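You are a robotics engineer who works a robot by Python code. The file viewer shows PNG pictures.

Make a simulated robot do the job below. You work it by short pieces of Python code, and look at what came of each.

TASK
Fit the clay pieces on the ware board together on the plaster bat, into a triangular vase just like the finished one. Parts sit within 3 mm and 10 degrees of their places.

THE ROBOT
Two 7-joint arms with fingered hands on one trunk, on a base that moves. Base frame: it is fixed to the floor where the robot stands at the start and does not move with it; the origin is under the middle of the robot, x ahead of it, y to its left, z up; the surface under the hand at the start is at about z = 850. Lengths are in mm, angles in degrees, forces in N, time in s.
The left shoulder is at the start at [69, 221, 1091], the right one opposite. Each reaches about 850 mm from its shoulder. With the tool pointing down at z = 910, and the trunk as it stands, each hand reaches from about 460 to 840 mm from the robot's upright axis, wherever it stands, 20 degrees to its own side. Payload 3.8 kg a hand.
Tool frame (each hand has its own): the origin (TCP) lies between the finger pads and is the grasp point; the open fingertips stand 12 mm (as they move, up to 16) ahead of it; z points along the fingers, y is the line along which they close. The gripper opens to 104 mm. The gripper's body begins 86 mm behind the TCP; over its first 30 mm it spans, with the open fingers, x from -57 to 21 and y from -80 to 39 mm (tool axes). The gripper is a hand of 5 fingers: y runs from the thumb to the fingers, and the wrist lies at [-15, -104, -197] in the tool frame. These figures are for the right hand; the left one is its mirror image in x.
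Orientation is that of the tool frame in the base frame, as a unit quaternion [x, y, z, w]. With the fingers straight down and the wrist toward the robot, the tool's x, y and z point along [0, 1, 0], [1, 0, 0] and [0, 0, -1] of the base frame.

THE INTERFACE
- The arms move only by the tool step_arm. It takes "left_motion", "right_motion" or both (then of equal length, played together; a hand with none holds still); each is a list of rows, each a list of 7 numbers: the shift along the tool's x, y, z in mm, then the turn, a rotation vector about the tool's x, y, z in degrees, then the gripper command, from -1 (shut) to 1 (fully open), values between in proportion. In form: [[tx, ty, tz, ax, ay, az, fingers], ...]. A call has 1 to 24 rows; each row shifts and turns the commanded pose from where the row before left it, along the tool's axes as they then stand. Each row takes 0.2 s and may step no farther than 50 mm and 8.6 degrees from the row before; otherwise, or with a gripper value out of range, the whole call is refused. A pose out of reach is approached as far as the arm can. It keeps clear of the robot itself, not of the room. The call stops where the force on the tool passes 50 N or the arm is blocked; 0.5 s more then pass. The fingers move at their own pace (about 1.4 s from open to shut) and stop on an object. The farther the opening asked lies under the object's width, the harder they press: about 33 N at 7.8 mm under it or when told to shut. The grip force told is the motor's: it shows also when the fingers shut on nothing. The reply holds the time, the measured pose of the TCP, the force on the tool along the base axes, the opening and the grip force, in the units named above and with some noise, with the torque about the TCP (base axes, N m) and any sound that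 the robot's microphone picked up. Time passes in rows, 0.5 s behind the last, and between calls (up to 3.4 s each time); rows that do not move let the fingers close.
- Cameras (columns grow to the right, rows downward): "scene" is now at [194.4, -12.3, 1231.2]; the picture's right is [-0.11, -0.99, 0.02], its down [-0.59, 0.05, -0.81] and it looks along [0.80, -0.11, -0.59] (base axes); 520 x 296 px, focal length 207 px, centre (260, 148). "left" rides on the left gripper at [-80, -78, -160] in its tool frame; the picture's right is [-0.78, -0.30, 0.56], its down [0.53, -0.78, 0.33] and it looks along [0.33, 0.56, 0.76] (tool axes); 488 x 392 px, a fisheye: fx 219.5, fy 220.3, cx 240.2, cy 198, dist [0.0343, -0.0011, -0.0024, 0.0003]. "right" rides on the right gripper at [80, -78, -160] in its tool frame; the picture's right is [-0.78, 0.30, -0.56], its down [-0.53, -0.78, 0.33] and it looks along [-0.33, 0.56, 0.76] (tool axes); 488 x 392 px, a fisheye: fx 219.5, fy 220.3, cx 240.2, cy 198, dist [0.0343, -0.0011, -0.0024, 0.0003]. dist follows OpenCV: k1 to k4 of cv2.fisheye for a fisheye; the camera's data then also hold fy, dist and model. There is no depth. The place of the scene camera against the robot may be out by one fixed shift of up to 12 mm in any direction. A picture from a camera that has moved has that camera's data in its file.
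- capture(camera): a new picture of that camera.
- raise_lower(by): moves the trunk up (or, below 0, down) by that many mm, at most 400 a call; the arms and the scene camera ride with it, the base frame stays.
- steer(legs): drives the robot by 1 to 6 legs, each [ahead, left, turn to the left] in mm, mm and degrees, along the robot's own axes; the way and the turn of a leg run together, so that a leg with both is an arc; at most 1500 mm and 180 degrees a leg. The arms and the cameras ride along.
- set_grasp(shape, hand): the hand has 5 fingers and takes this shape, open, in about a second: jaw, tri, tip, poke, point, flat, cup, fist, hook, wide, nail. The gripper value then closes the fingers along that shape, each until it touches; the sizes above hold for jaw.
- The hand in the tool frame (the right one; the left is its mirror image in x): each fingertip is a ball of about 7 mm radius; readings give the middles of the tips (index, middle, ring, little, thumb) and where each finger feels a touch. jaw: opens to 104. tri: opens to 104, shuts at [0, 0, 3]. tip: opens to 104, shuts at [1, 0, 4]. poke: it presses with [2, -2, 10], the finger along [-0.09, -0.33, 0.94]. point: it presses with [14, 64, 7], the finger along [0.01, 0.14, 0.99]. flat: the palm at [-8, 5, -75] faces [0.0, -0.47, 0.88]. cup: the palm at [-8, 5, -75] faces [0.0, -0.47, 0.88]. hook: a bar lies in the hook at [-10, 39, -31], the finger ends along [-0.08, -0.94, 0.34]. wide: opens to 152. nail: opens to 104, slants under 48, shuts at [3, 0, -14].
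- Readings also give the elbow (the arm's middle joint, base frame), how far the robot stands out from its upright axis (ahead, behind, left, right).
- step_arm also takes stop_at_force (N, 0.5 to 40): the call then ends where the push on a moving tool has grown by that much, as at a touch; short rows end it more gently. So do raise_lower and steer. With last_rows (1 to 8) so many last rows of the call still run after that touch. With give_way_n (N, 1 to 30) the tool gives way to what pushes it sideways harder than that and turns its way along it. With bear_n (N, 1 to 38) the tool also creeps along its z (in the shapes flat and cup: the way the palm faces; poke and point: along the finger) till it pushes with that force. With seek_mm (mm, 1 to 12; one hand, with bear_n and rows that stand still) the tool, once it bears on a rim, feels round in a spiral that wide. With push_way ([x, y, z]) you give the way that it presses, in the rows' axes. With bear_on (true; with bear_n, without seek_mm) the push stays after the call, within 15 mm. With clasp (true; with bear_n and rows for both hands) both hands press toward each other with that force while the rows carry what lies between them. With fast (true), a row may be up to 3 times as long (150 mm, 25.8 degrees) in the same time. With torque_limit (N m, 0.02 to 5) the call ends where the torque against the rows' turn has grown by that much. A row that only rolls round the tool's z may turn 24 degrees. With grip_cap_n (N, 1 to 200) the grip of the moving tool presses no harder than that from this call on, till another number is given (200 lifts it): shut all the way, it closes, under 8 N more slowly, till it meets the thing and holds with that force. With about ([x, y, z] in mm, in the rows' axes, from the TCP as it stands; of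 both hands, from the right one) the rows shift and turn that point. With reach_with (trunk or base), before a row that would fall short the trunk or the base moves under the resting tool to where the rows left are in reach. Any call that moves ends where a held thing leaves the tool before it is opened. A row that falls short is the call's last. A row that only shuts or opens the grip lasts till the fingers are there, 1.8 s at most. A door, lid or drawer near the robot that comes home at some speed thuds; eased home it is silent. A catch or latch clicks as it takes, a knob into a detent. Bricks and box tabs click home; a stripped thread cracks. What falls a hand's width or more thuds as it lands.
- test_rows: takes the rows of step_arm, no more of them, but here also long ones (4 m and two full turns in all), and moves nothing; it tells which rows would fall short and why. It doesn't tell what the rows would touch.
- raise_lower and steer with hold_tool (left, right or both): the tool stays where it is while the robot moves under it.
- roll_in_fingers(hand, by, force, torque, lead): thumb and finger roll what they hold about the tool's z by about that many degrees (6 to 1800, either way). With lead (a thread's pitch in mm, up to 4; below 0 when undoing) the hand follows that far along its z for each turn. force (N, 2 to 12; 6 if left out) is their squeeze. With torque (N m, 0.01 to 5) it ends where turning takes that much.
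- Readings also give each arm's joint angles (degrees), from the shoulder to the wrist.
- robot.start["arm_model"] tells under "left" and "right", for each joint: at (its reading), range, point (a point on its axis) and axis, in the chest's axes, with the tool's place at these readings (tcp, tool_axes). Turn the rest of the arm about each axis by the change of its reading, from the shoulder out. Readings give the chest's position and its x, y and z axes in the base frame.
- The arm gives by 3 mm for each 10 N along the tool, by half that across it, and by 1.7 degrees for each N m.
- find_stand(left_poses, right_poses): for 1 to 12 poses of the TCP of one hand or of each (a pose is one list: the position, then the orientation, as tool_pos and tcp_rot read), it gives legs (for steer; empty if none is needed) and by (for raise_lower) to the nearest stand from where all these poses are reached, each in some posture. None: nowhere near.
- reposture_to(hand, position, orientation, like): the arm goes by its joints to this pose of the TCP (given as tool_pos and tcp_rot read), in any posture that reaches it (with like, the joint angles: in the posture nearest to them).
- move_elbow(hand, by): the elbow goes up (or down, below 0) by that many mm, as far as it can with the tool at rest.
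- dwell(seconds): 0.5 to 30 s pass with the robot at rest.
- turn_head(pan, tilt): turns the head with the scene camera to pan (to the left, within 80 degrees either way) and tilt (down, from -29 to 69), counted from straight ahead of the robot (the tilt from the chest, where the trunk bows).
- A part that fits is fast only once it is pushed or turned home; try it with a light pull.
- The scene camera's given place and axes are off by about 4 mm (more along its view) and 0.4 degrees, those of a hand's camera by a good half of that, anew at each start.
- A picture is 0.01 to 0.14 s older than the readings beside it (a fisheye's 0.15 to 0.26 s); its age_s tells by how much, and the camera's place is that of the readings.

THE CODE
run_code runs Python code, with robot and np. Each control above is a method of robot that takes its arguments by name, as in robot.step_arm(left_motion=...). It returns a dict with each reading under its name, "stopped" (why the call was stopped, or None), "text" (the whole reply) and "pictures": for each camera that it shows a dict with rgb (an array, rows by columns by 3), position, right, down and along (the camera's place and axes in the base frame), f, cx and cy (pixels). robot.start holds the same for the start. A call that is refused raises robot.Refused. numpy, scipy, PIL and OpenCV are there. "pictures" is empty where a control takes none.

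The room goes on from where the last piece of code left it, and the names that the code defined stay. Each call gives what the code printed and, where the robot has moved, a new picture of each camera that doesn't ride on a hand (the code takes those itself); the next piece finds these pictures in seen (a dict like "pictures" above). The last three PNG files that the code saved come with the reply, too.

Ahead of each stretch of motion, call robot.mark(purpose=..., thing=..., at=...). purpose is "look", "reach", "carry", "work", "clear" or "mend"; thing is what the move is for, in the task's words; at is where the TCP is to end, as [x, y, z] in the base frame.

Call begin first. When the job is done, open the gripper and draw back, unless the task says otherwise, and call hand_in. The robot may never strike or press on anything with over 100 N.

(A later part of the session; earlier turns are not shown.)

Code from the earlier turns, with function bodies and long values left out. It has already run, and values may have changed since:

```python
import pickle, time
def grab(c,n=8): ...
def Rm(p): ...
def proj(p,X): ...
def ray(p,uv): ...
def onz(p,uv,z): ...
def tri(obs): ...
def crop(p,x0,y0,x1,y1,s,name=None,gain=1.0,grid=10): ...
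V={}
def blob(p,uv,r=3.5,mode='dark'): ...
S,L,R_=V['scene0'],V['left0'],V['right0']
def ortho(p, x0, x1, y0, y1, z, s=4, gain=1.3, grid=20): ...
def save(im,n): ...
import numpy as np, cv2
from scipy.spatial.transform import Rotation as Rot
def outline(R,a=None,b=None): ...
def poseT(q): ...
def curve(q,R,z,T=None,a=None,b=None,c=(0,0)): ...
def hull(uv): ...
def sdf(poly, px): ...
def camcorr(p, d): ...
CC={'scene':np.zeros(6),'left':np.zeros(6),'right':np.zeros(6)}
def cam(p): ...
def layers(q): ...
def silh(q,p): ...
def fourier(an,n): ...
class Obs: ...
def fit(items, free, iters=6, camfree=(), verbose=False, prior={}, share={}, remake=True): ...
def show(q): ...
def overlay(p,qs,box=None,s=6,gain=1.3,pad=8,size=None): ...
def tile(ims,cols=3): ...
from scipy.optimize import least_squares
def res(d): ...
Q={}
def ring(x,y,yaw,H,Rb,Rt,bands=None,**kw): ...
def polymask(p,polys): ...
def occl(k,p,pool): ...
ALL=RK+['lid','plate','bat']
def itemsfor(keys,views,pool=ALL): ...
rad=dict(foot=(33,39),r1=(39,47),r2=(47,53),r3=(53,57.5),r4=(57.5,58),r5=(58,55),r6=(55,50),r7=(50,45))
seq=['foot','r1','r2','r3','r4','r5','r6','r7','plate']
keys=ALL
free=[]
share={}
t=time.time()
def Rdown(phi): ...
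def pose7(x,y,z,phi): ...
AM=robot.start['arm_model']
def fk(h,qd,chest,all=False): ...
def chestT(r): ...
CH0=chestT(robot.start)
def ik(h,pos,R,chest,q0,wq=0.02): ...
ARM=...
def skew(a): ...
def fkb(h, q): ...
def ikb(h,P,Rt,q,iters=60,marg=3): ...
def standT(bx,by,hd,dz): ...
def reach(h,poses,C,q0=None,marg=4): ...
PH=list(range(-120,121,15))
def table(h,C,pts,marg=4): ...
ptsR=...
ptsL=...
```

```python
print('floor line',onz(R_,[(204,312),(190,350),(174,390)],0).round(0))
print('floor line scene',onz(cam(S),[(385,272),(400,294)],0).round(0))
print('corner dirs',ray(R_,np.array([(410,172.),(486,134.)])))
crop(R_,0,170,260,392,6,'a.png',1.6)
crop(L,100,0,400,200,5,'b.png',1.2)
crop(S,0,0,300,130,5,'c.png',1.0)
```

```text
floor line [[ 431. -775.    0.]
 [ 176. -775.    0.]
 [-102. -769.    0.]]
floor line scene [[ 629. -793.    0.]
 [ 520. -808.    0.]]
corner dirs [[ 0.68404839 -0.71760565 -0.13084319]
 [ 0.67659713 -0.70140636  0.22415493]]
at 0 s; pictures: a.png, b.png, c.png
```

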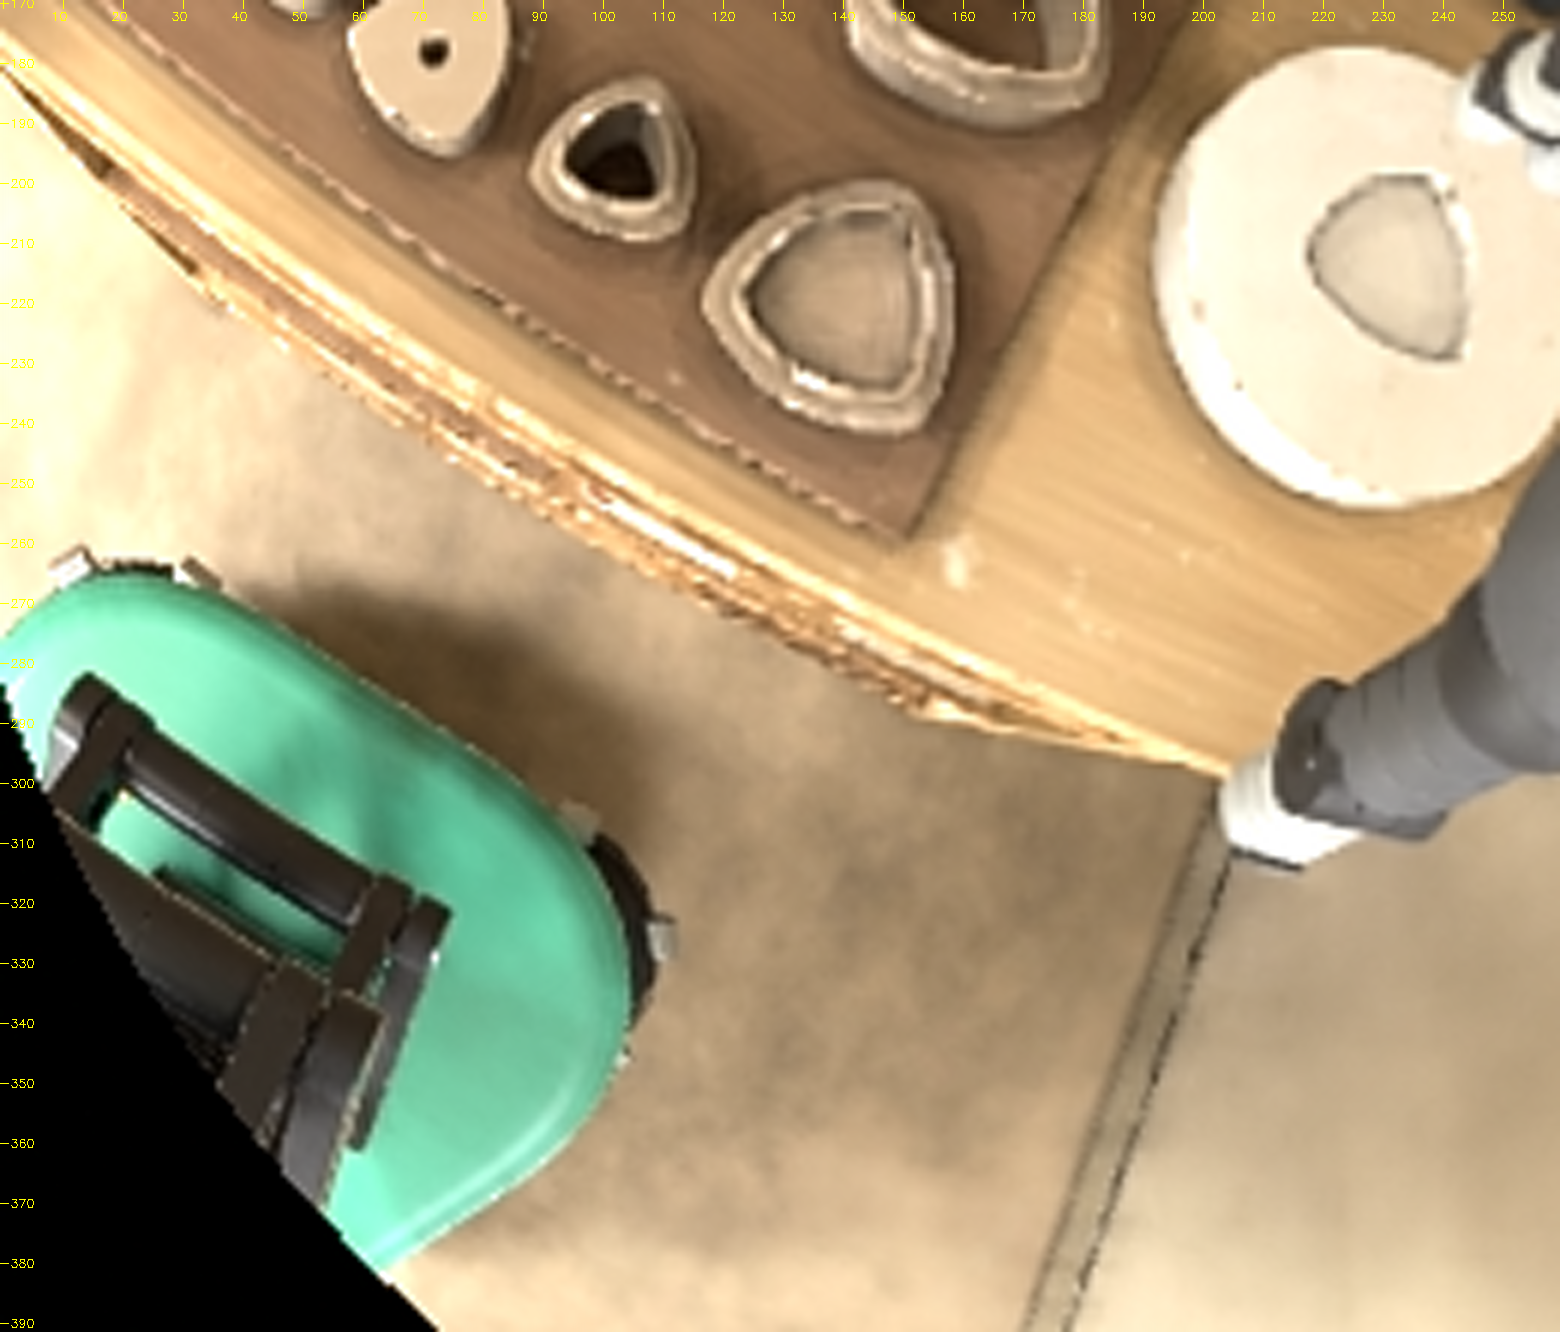

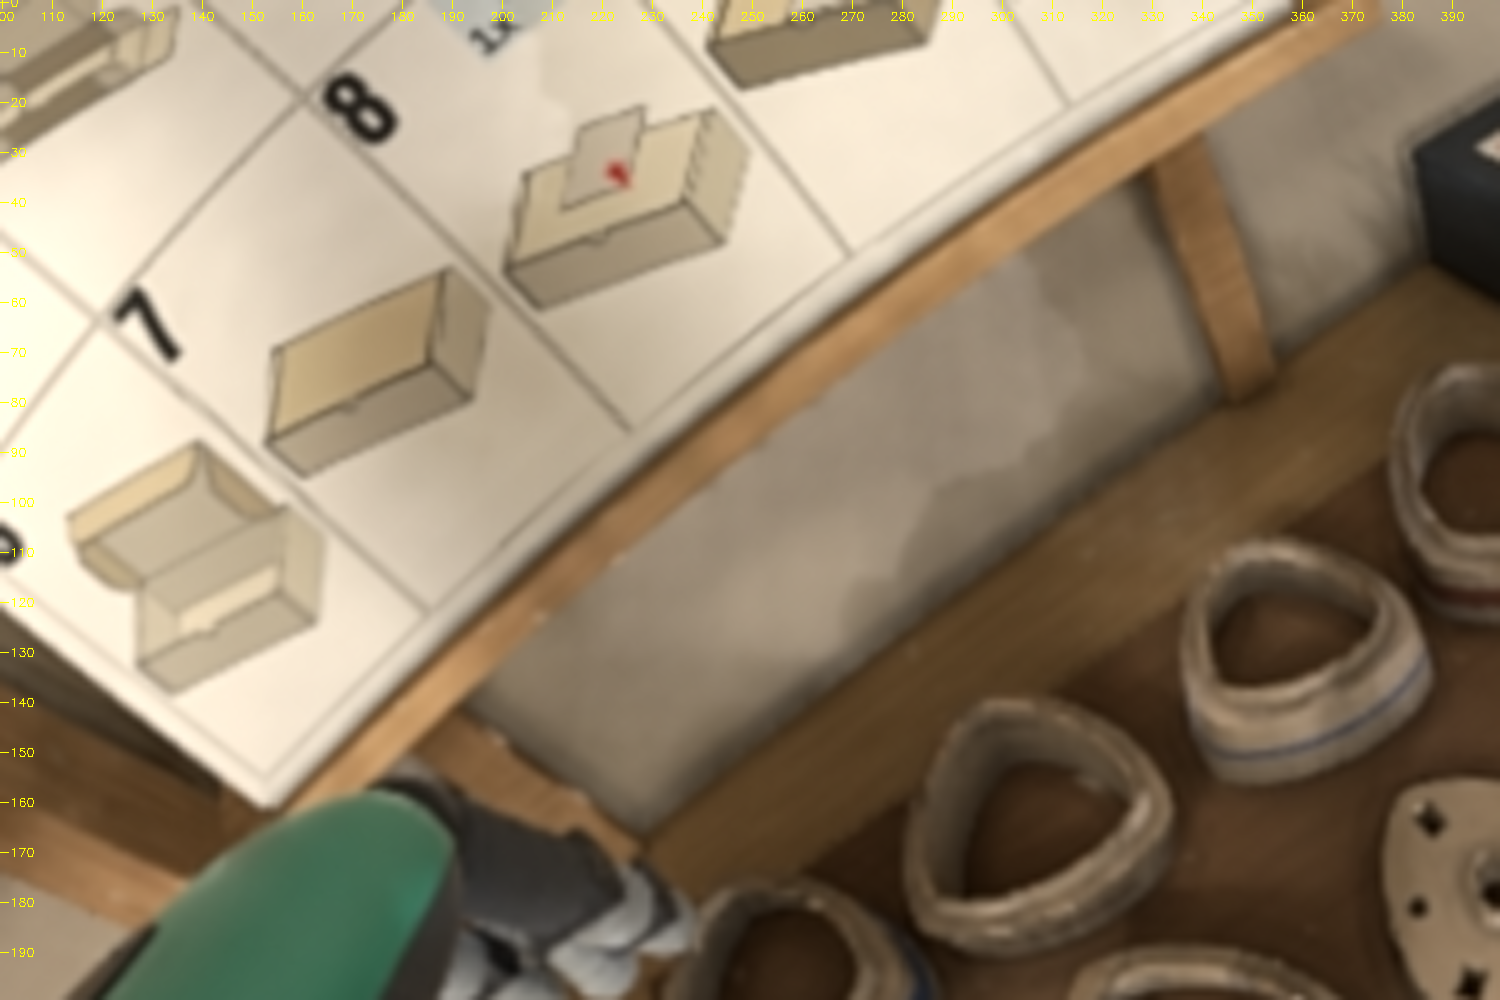

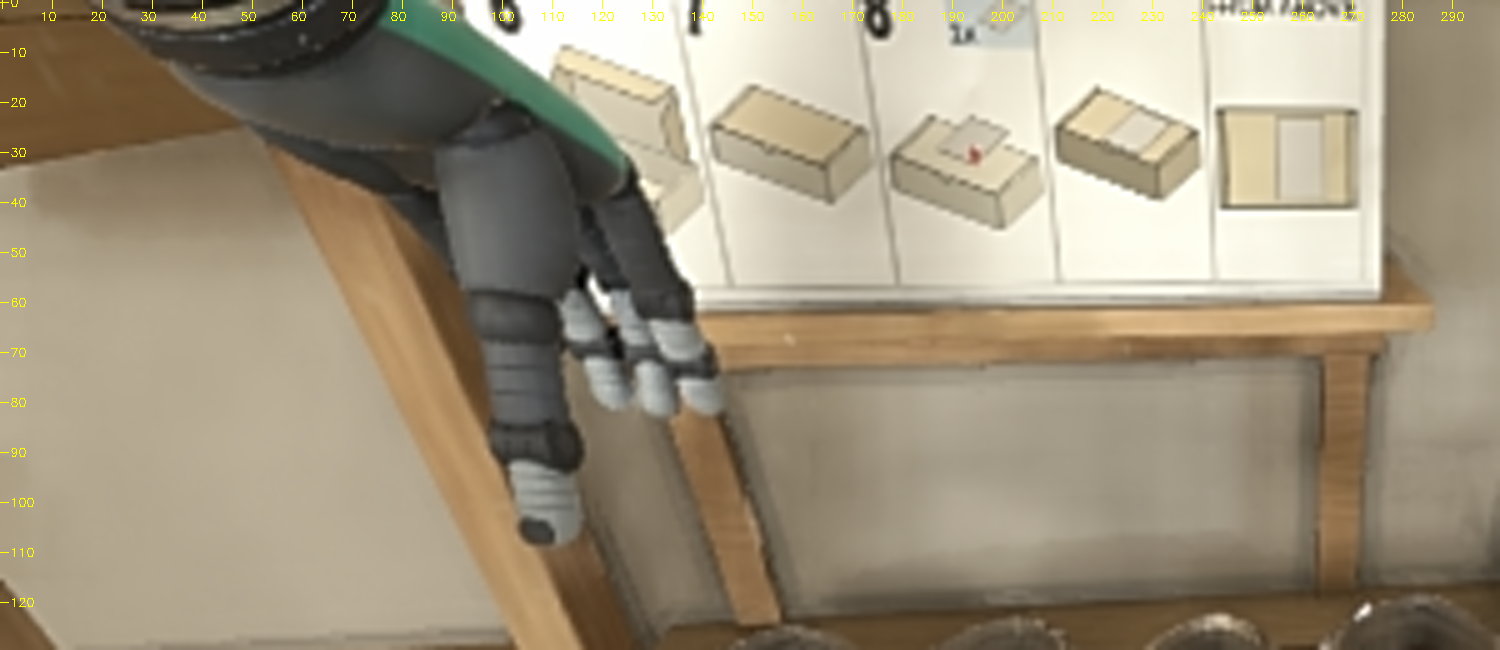

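```python
robot.mark(purpose='reach',thing='foot piece of the vase (stand for the whole job)',at=[515,-366,1139])
r=robot.steer(legs=[[80,-125,0]])
print(r['text']); LAST=r
for c in ['scene','left','right']:
    V[c+'1']=grab(c,10); print(c,V[c+'1']['position'],V[c+'1']['along'])
    p=V[c+'1']; crop(p,0,0,p['rgb'].shape[1],p['rgb'].shape[0],3,c+'.png',1.2,grid=20)
```

```text
clock: 1.8
left_tool_pos: [641.0, 56.5, 1097.5]
left_tcp_rot: [0.707, 0.707, 0.0, -0.001]
left_force: [-0.8, 0.3, -0.3]
left_ft_torque: [-0.02, 0.02, 0.04]
left_gripper_width: 103.6
left_finger_force: 0.0
left_shape: jaw
left_fingertips: [[-5.8, 57.3, 2.6], [10.8, 58.8, 4.1], [27.4, 60.6, 0.1], [42.5, 57.0, -18.9], [-0.1, -59.0, 2.1]]
left_joint angles: [86.0, 32.0, -32.0, 101.1, 48.1, -114.3, 36.6]
left_elbow: [401.1, 239.3, 1044.9]
right_tool_pos: [513.2, -367.3, 1138.8]
right_tcp_rot: [0.708, 0.707, 0.0, -0.001]
right_force: [-0.1, 0.0, -0.2]
right_ft_torque: [0.0, -0.03, 0.0]
right_gripper_width: 104.1
right_finger_force: 0.0
right_shape: jaw
right_fingertips: [[6.6, 58.0, 3.0], [-11.3, 58.3, 3.8], [-27.2, 59.2, 0.0], [-43.8, 57.3, -19.2], [0.4, -58.3, 2.2]]
right_joint angles: [96.0, 58.6, -33.9, 120.4, -100.3, 115.1, -131.1]
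right_elbow: [312.5, -587.5, 1100.2]
trunk travel left (down, up): [-175.0, 281.0]
robot x, y, heading: [75.4, -126.3, 0.1]
stands out: [640.0, 385.0, 440.0, 542.0]
chest position: [107.7, -127.3, 1098.7]
chest axes: [[0.9783, -0.0001, -0.2071], [0.0004, 1.0, 0.0013], [0.2071, -0.0013, 0.9783]]
head pan, tilt: [-6.7, 24.4]
scene [ 272.6 -138.7 1231. ] [ 0.7995 -0.106  -0.5912]
left [ 563.6  -23.9 1255.7] [ 0.5548  0.3361 -0.7611]
right [ 435.7 -286.4 1296.5] [ 0.554  -0.3327 -0.7632]
at 2 s; pictures: scene, scene.png, left.png, right.png
```

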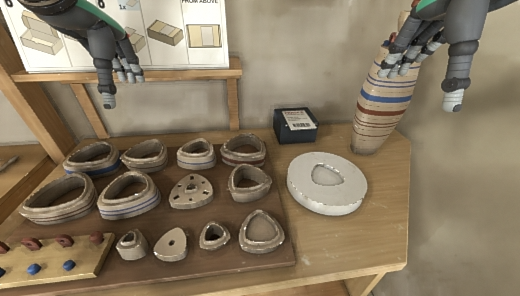

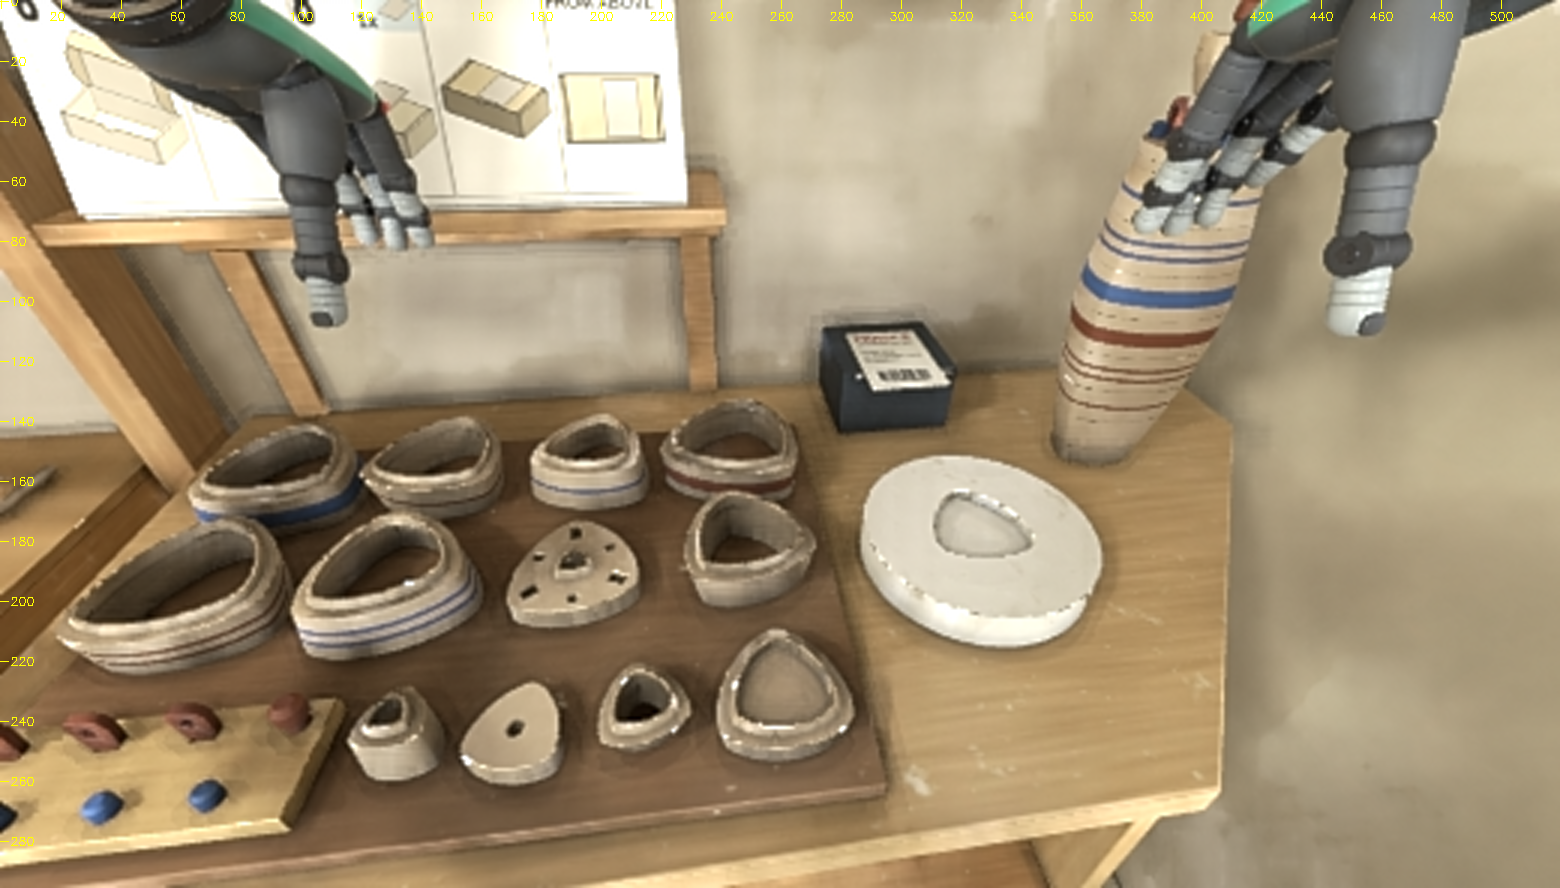

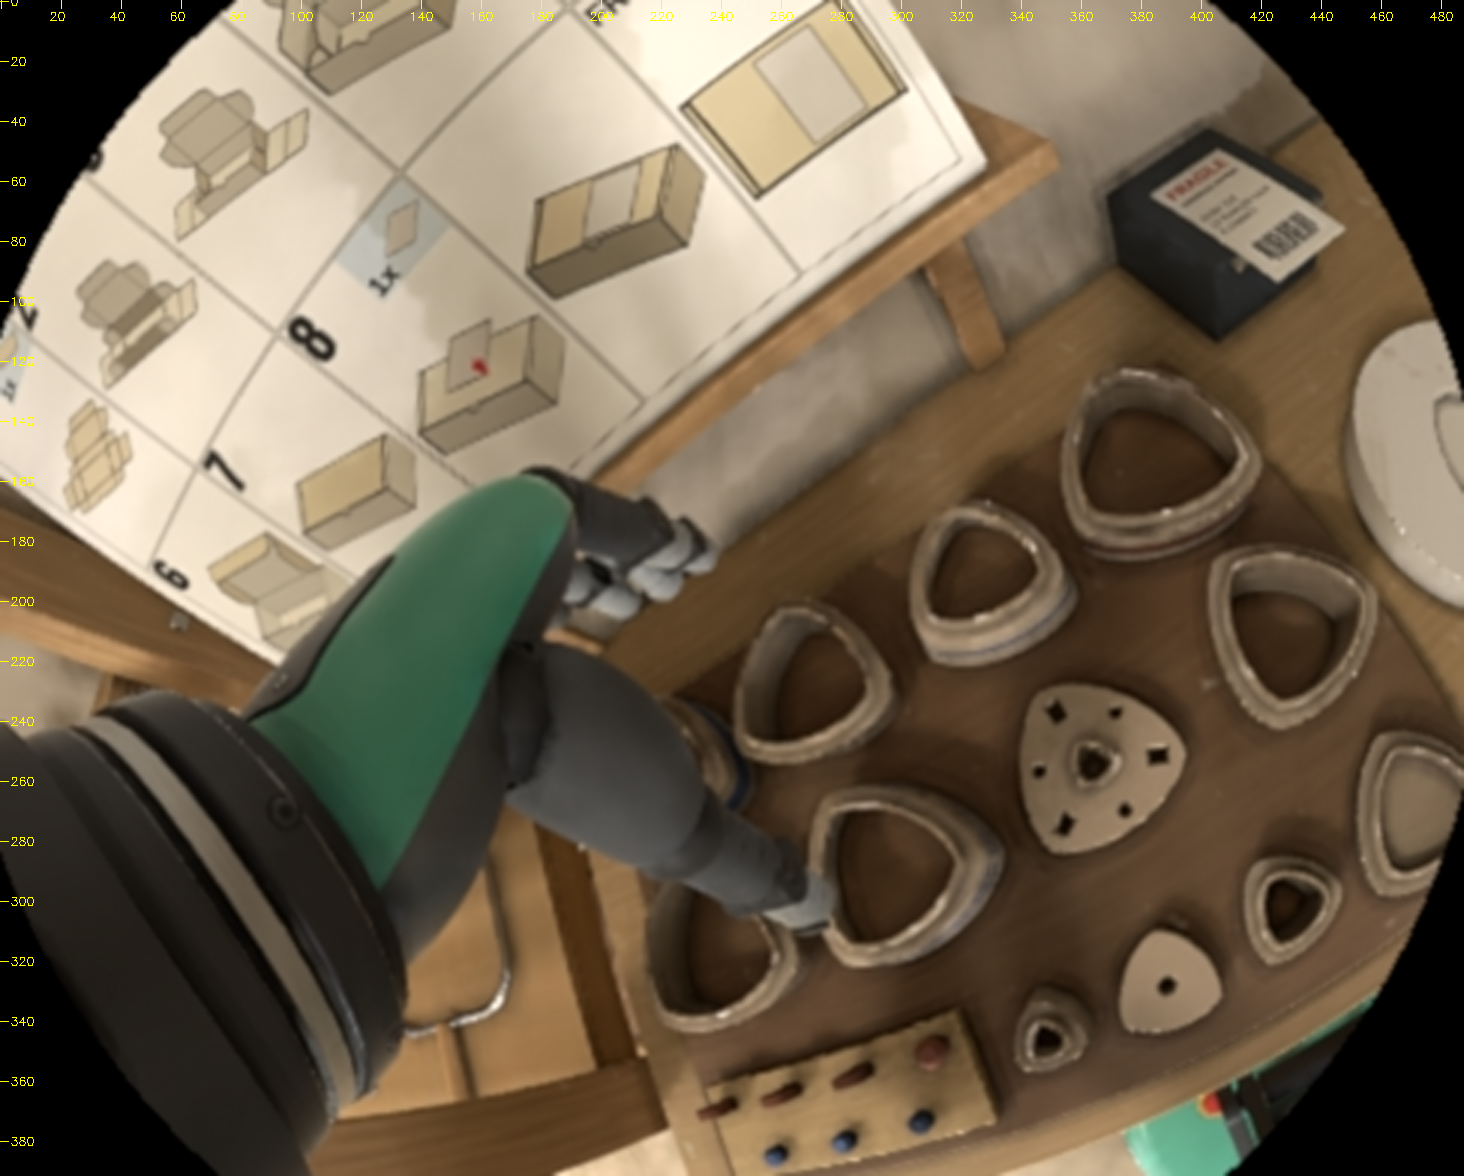

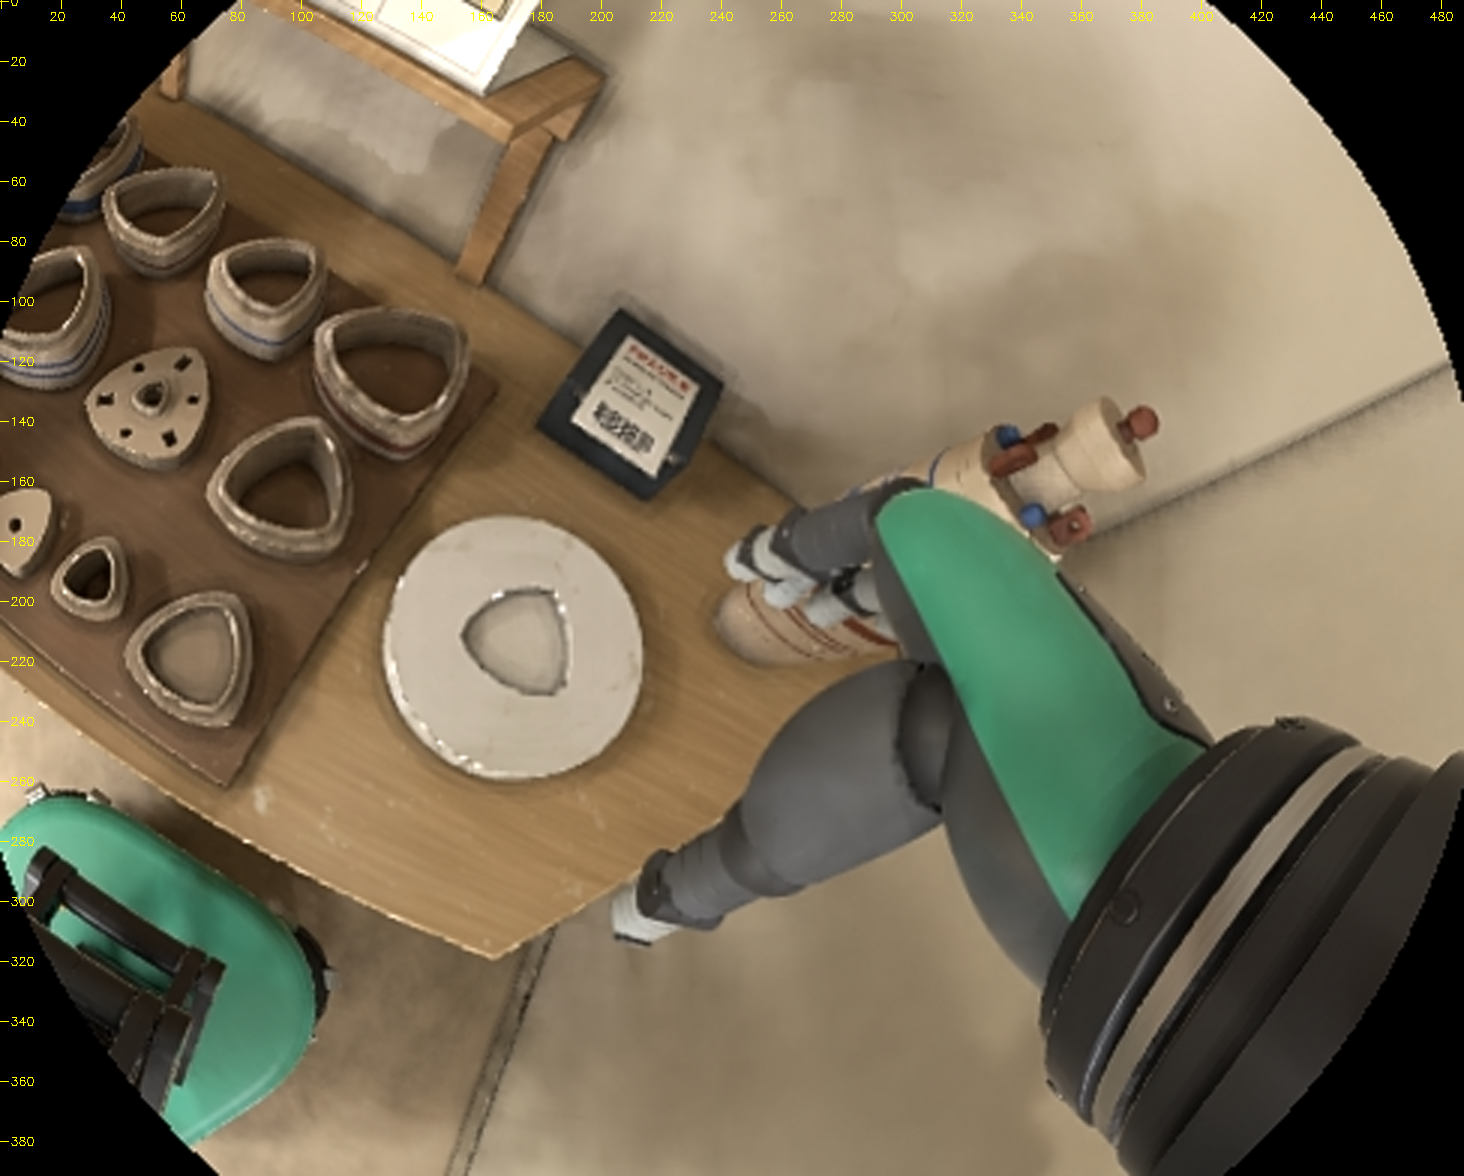

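```python
from scipy.interpolate import interp1d
from scipy.spatial.transform import Slerp
def Tof(pos,R): T=np.eye(4); T[:3,:3]=R; T[:3,3]=pos; return T
def Tmeas(r,h): return Tof(r[h+'_tool_pos'],Rot.from_quat(r[h+'_tcp_rot']).as_matrix())
def TD(x,y,z,phi): return Tof([x,y,z],Rdown(phi))
def phiof(T): return np.degrees(np.arctan2(T[1,1],T[0,1]))
def desc(T):
    tl=np.degrees(Rot.from_matrix(T[:3,:3]@Rdown(phiof(T)).T).as_rotvec())
    return '%s phi %.2f tilt %s'%(T[:3,3].round(2),phiof(T),tl[:2].round(2))
CMD={h:Tmeas(LAST,h) for h in('left','right')}; GR={'left':1.,'right':1.}
for h in CMD: CMD[h][:3,:3]=Rdown(0); CMD[h][:3,3]=(CMD[h][:3,3]+np.array(robot.start[h+'_tool_pos'])+[78.2,-126.4,0])/2
def plan(h,wps,n=None,v=42,w=7.5,rnd=30,start=None,ease=True):
    Ts=[CMD[h] if start is None else start]+list(wps)
    P=np.array([T[:3,3] for T in Ts]); Rs=Rot.from_matrix([T[:3,:3] for T in Ts])
    an=np.degrees((Rs[:-1].inv()*Rs[1:]).magnitude()); dl=np.linalg.norm(np.diff(P,axis=0),axis=1)
    seg=np.maximum(np.maximum(dl,an*v/w),1e-3); s=np.r_[0,np.cumsum(seg)]; Lt=s[-1]
    if n is None: n=int(np.clip(np.ceil(Lt/v*(1.15 if ease else 1)+(1.5 if ease else 0)),2,24))
    if ease:
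        vel=np.minimum(1,np.minimum(np.arange(n)+0.7,np.arange(n)[::-1]+0.5)/2.5)
    else: vel=np.ones(n)
    u=np.cumsum(vel)/vel.sum()*Lt
    f=interp1d(s,P,axis=0); sl=Slerp(s,Rs); out=[]
    for x in u:
        x=min(x,Lt); hw=min(rnd,x,Lt-x); xs=np.clip(x+np.linspace(-hw,hw,9),0,Lt)
        out.append(Tof(f(xs).mean(0),sl(xs).mean().as_matrix()))
    return out
def torows(h,Ts,g,start=None):
    T=CMD[h] if start is None else start; rows=[]; g=np.broadcast_to(g,(len(Ts),))
    for T2,gg in zip(Ts,g):
        D=np.linalg.inv(T)@T2; rows.append([float(x) for x in np.r_[D[:3,3],np.degrees(Rot.from_matrix(D[:3,:3]).as_rotvec()),gg]]); T=T2
    return rows
LOG=[]
def brief(r,hs=('left','right')):
    print('t',r['clock'],'stopped:',r['stopped'])
    for h in hs:
        T=Tmeas(r,h); print(' ',h,desc(T),'| meas-cmd',(T[:3,3]-CMD[h][:3,3]).round(1),np.degrees(Rot.from_matrix(T[:3,:3]@CMD[h][:3,:3].T).as_rotvec()).round(1))
        print('    F',r[h+'_force'],'T',r[h+'_ft_torque'],'w',r[h+'_gripper_width'],'ff',r[h+'_finger_force'],'elbow',r[h+'_elbow'],'q',r[h+'_joint angles'])
        print('    tips',r[h+'_fingertips'])
    known=('clock','left_','right_','trunk travel','robot x','stands out','chest axes','head pan')
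    for l in r['text'].split('\n'):
        if not l.startswith(known) or 'touch' in l: print('   >',l)
def run(left=None,right=None,gl=None,gr=None,test=False,quiet=False,**kw):
    global LAST
    a={};M={'left':(left,gl),'right':(right,gr)}
    n=max(len(x) for x in(left,right) if x is not None)
    for h,(Ts,g) in M.items():
        if Ts is None: continue
        g=list(np.broadcast_to(GR[h] if g is None else g,(len(Ts),))); Ts=list(Ts)
        Ts+=[Ts[-1]]*(n-len(Ts)); g+=[g[-1]]*(n-len(g)); M[h]=(Ts,g); a[h+'_motion']=torows(h,Ts,g)
    if test:
        r=robot.test_rows(**a); print(n,'rows:',r['text']); return r
    r=robot.step_arm(**a,**kw); LAST=r
    hs=[h for h in M if M[h][0] is not None]
    for h in hs: CMD[h]=M[h][0][-1].copy(); GR[h]=M[h][1][-1]
    LOG.append((r['clock'],{h:CMD[h].copy() for h in CMD},{k:v for k,v in r.items() if k!='pictures'}))
    if not quiet: brief(r,hs)
    return r
def gw(width,full=104.): return float(np.clip(2*width/full-1,-1,1))
for h in CMD: print(desc(CMD[h]))
Ts=plan('right',[TD(486,-200,1000,0),TD(484,-168,935,0)])
run(right=Ts,test=True)
for T in Ts: print(desc(T))
```

```text
[ 640.9    56.35 1096.95] phi 0.00 tilt [0. 0.]
[ 513.   -367.35 1138.9 ] phi 0.00 tilt [0. 0.]
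10 rows: every row is in reach
right fingertips at the last pose, as now bent (base frame): [[541.0, -160.0, 933.0], [542.0, -177.0, 932.0], [542.0, -194.0, 936.0], [540.0, -209.0, 955.0], [424.0, -166.0, 934.0]]
[ 511.7  -359.31 1132.23] phi 0.00 tilt [0. 0.]
[ 508.56 -339.8  1116.03] phi 0.00 tilt [0. 0.]
[ 503.93 -311.1  1092.21] phi 0.00 tilt [0. 0.]
[ 499.29 -282.4  1068.4 ] phi 0.00 tilt [0. 0.]
[ 494.66 -253.71 1044.58] phi 0.00 tilt [0. 0.]
[ 490.03 -225.01 1020.76] phi 0.00 tilt [0. 0.]
[ 486.46 -199.86  994.04] phi 0.00 tilt [0. 0.]
[ 484.83 -181.27  961.96] phi 0.00 tilt [0. 0.]
[ 484.21 -171.32  941.74] phi 0.00 tilt [0. 0.]
[ 484. -168.  935.] phi 0.00 tilt [0. 0.]
at 2 s; pictures: scene
```

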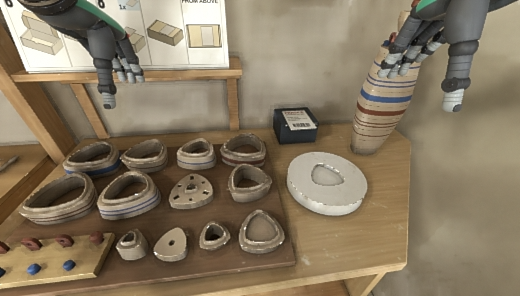

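```python
def snap(tag,cams=('scene','left','right'),n=8,sv=True,s=3):
    for c in cams:
        V[c+tag]=p=grab(c,n); p['tag']=c+tag
        if c!='scene': p['Tm']=Tmeas(LAST,c); p['Tc']=CMD[c].copy()
        if sv: crop(p,0,0,p['rgb'].shape[1],p['rgb'].shape[0],s,c+'.png',1.2,grid=20)
    return [V[c+tag] for c in cams]
robot.mark(purpose='reach',thing='foot piece',at=[484,-162,876])
Ts=plan('right',[TD(485,-185,990,0),TD(484,-162,930,0)])
run(right=Ts)
snap('2',('scene','right'));
```

```text
t 4.9 stopped: None
  right [ 483.  -160.8  932.5] phi -0.08 tilt [0. 0.] | meas-cmd [-1.   1.2  2.5] [ 0.   0.  -0.1]
    F [0.6, -0.6, -0.2] T [0.02, 0.02, 0.01] w 103.9 ff 0.1 elbow [395.0, -503.0, 1091.4] q [100.4, 38.1, -81.5, 135.8, -122.4, 99.5, -87.4]
    tips [[6.6, 58.0, 3.0], [-11.3, 58.3, 3.8], [-27.2, 59.2, 0.0], [-43.8, 57.3, -19.2], [0.4, -58.3, 2.2]]
   > right joints allow a turn about the tool's z of: [290.0, -60.0]
   > chest position: [106.5, -124.3, 1101.7]
at 5 s; pictures: scene, scene.png, right.png
```

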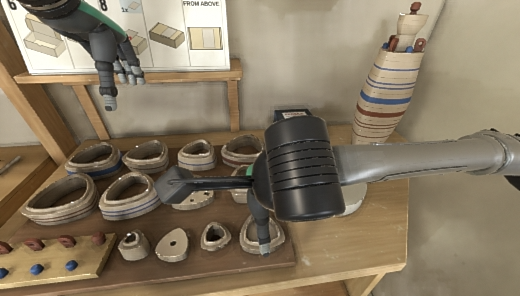

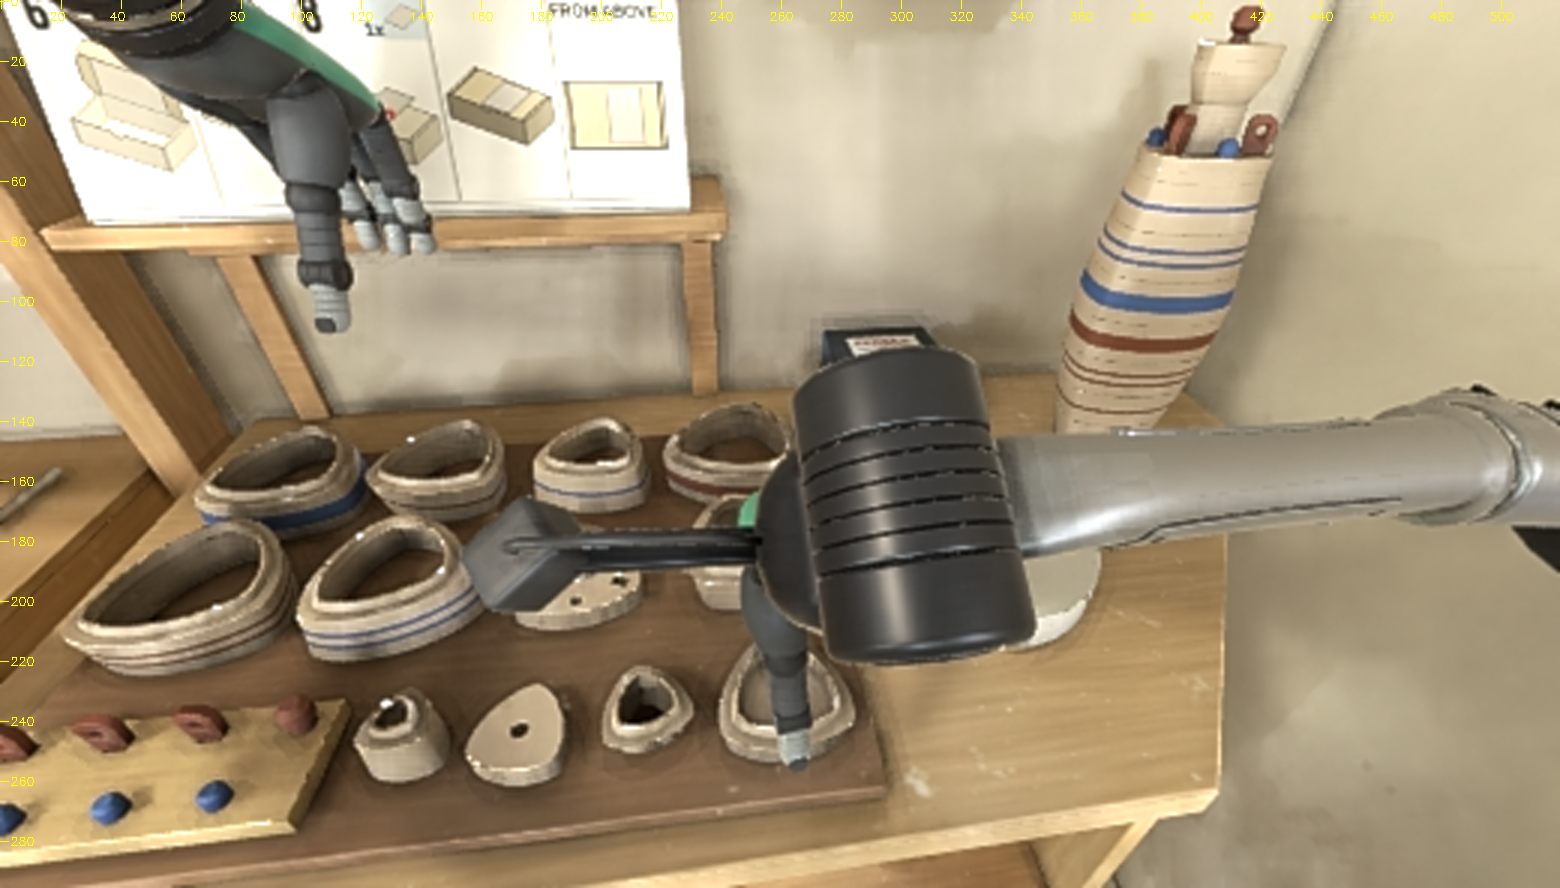

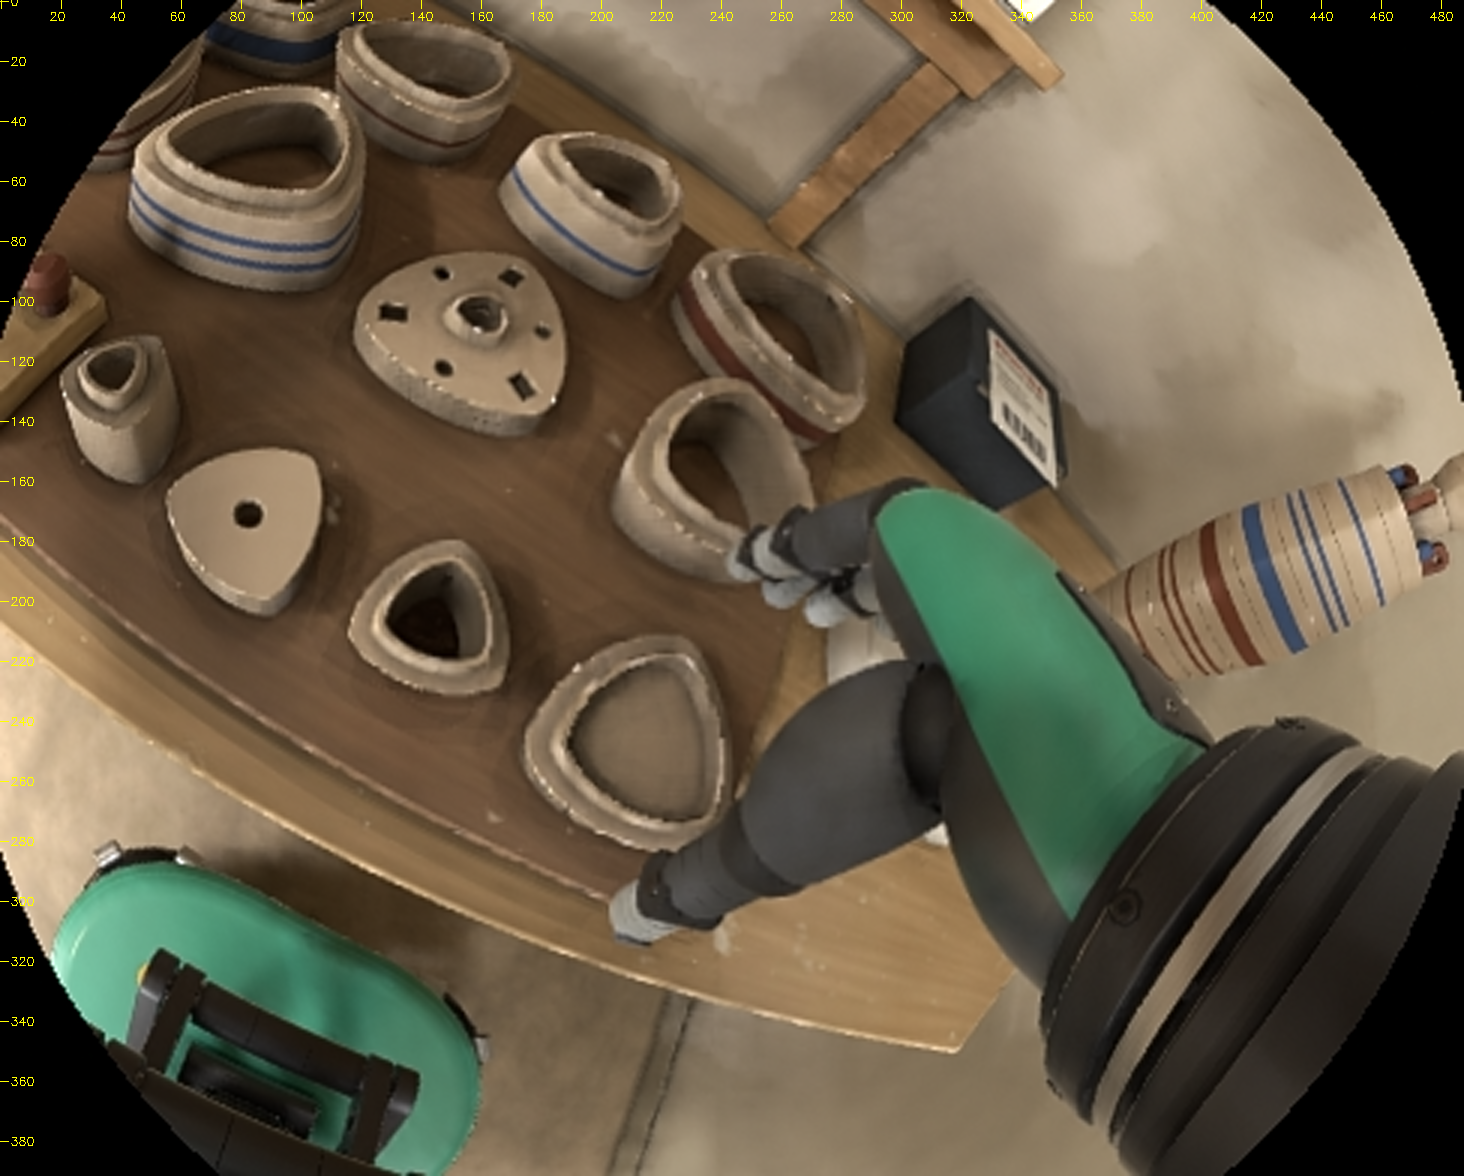

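```python
crop(V['scene2'],370,0,440,70,14,'a.png',1.0)
crop(V['right1'],315,120,395,195,14,'b.png',1.2)
crop(V['right2'],100,70,260,290,6,'c.png',1.3)
# landmark bundle adjustment
LM={'sl0':[641.4,-18.8,877.6],'sb0':[623.6,-47.7,877.7],'sl1':[590.4,-55.6,877.5],'sb1':[575,-26.5,877],'sl2':[583.8,6.2,877],'sb2':[617.4,5.3,877.4],'lid':[480.2,-7.5,876.4],'b0':[458,145.6,878.7],'b1':[458,195.6,878.7],'b2':[458,245.6,878.7]}
LM={k:np.array(v) for k,v in LM.items()}
LR={'sl':4.5,'sb':3.2,'li':4.2,'b0':7,'b1':7,'b2':7}
def blob2(p,X,k,pc=None):
    # plane-rectified blob for holes, image blob for beads
    pc=cam(p) if pc is None else pc; uv=proj(pc,X); H,W=p['rgb'].shape[:2]
    if not(6<uv[0]<W-7 and 6<uv[1]<H-7): return None
    if np.dot(X-pc['position'],pc['along'])<0: return None
    if p['name']!='scene' and np.hypot(uv[0]-p['cx'],uv[1]-p['cy'])>250: return None
    d=np.linalg.norm(X-pc['position']); rp=np.linalg.norm(proj(pc,X+np.cross(ray(pc,uv),[0,0,1])/np.linalg.norm(np.cross(ray(pc,uv),[0,0,1]))*LR[k[:2]])-uv)
    if k[0]=='b':
        u2=blob(p,uv,rp+4,'blue'); c=p['rgb'][int(round(u2[1])),int(round(u2[0]))]
        return u2 if c[2]>c[0]*1.2 else None
    g=p['rgb'].mean(2).astype(np.float32); u0=np.round(uv).astype(int); w=g[u0[1]-2:u0[1]+3,u0[0]-2:u0[0]+3]; j=np.unravel_index(w.argmin(),w.shape); uv=np.array([u0[0]-2+j[1],u0[1]-2+j[0]],float)
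    R=LR[k[:2]]+(4.5 if k!='lid' else 6); c=onz(pc,uv,X[2])
    for it in range(5):
        a=np.arange(-R,R+.01,.25); A,B=np.meshgrid(a,a); q=proj(pc,np.stack([c[0]+A,c[1]+B,0*A+X[2]],-1)).astype(np.float32)
        G=cv2.remap(g,q[...,0],q[...,1],cv2.INTER_CUBIC); rr=np.hypot(A,B); bg=np.median(G[(rr>R-1)&(rr<R)]); pk=G[rr<R].min()
        if pk>0.75*bg: return None
        w=np.clip((bg-G)/(bg-pk)-0.25,0,0.35)*(rr<R); c[:2]+=[(w*A).sum()/w.sum(),(w*B).sum()/w.sum()]
    return proj(pc,c)
LO={}
def detect(tag,keys=None,skip=()):
    p=V[tag]; LO[tag]={}
    for k in (keys or LM):
        if k in skip: continue
        try: u=blob2(p,LM[k],k)
        except Exception as e: u=None
        if u is not None and np.isfinite(u).all() and np.linalg.norm(u-proj(cam(p),LM[k]))<5: LO[tag][k]=u
for tag in V: detect(tag,skip=['sl0','sb0','sb2'] if tag=='scene2' else ())
DV={}
def BA(tags=None,verbose=True):
    tags=tags or [t for t in LO if len(LO[t])>=2]; ks=[k for k in LM if sum(k in LO[t] for t in tags)>=2]
    def un(x): return x[:18].reshape(3,6),x[18:18+6*len(tags)].reshape(-1,6),x[18+6*len(tags):].reshape(-1,3)
    cs=['scene','left','right']
    def f(x,det=False):
        C,D,X=un(x); out=[C[0]/[6,6,6,.3,.3,.3],C[1]/[1.3,1.3,1.8,.18,.18,.18],C[2]/[1.3,1.3,1.8,.18,.18,.18],(D/[.6,.6,.6,.09,.09,.09]).ravel()]; E={}
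        for t,d in zip(tags,D):
            p=V[t]; pc=camcorr(p,C[cs.index(p['name'])]+d); kk=[k for k in LO[t] if k in ks]
            e=proj(pc,X[[ks.index(k) for k in kk]])-np.array([LO[t][k] for k in kk]); E[t]=dict(zip(kk,e)); e=e.ravel()/0.2
            out.append(e/np.sqrt(np.sqrt(1+(e/2)**2)))
        pz=[X[ks.index(k),2] for k in ks if k[0]=='s']
        if pz: out.append((pz-np.mean(pz))/0.1)
        return E if det else np.concatenate(out)
    x0=np.r_[np.concatenate([CC[c] for c in cs]),np.concatenate([DV.get(t,np.zeros(6)) for t in tags]),np.concatenate([LM[k] for k in ks])]
    r=least_squares(f,x0); C,D,X=un(r.x); sd=np.sqrt(np.diag(np.linalg.inv(r.jac.T@r.jac)))
    for c,v in zip(cs,C): CC[c]=v
    for t,d in zip(tags,D): DV[t]=d; V[t]['dv']=d
    for k,v in zip(ks,X): LM[k]=v
    if verbose:
        for c,v,s in zip(cs,C,un(sd)[0]): print(c,v.round(2),'+-',s.round(2))
        for t,e in f(r.x,True).items(): print(t,len(e),'rms %.2f'%np.sqrt(np.mean(np.square(list(e.values())))),DV[t].round(2),{k:v.round(1) for k,v in e.items() if np.abs(v).max()>0.5})
        for k,s in zip(ks,un(sd)[2]): print(k,LM[k].round(1),s.round(1))
def cam(p): return camcorr(p,CC[p['name']]+p.get('dv',0))
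BA()
```

```text
scene [-3.81  2.27 -3.44 -0.21 -0.04  0.33] +- [1.72 2.01 1.6  0.19 0.17 0.18]
left [ 0.01  0.83 -0.3  -0.02  0.07  0.04] +- [1.12 1.08 1.31 0.14 0.15 0.13]
right [ 0.79 -0.44  1.12  0.03 -0.17 -0.01] +- [1.08 1.11 1.32 0.13 0.12 0.12]
scene0 10 rms 0.15 [-0.28  0.1  -0.15 -0.03 -0.04  0.04] {}
left0 10 rms 0.08 [ 0.34 -0.31  0.2   0.05  0.03 -0.01] {}
right0 8 rms 0.14 [ 0.63  0.23  0.05 -0.05  0.09  0.01] {}
scene1 9 rms 0.14 [ 0.18 -0.06 -0.   -0.    0.01 -0.  ] {}
left1 9 rms 0.17 [-0.33  0.49 -0.23 -0.06 -0.01  0.02] {}
right1 6 rms 0.09 [-0.35 -0.3  -0.62  0.07 -0.14  0.02] {}
scene2 5 rms 0.06 [ 0.05 -0.02  0.12  0.01  0.02 -0.  ] {}
right2 7 rms 0.10 [-0.11 -0.03  0.7  -0.01  0.01 -0.04] {}
sl0 [641.  -19.8 877.7] [1.5 1.2 1.8]
sb0 [623.2 -48.4 877.7] [1.4 1.2 1.8]
sl1 [590.5 -56.8 877.7] [1.4 1.2 1.8]
sb1 [574.6 -27.3 877.7] [1.4 1.2 1.8]
sl2 [583.7   5.1 877.7] [1.4 1.2 1.8]
sb2 [617.2   4.5 877.7] [1.4 1.2 1.8]
lid [480.   -8.1 877. ] [1.3 1.2 1.8]
b0 [457.7 144.8 879.6] [1.3 1.4 1.9]
b1 [457.1 195.1 879.8] [1.4 1.5 2. ]
b2 [456.9 245.6 879.4] [1.4 1.7 2.2]
at 5 s; pictures: a.png, b.png, c.png
```

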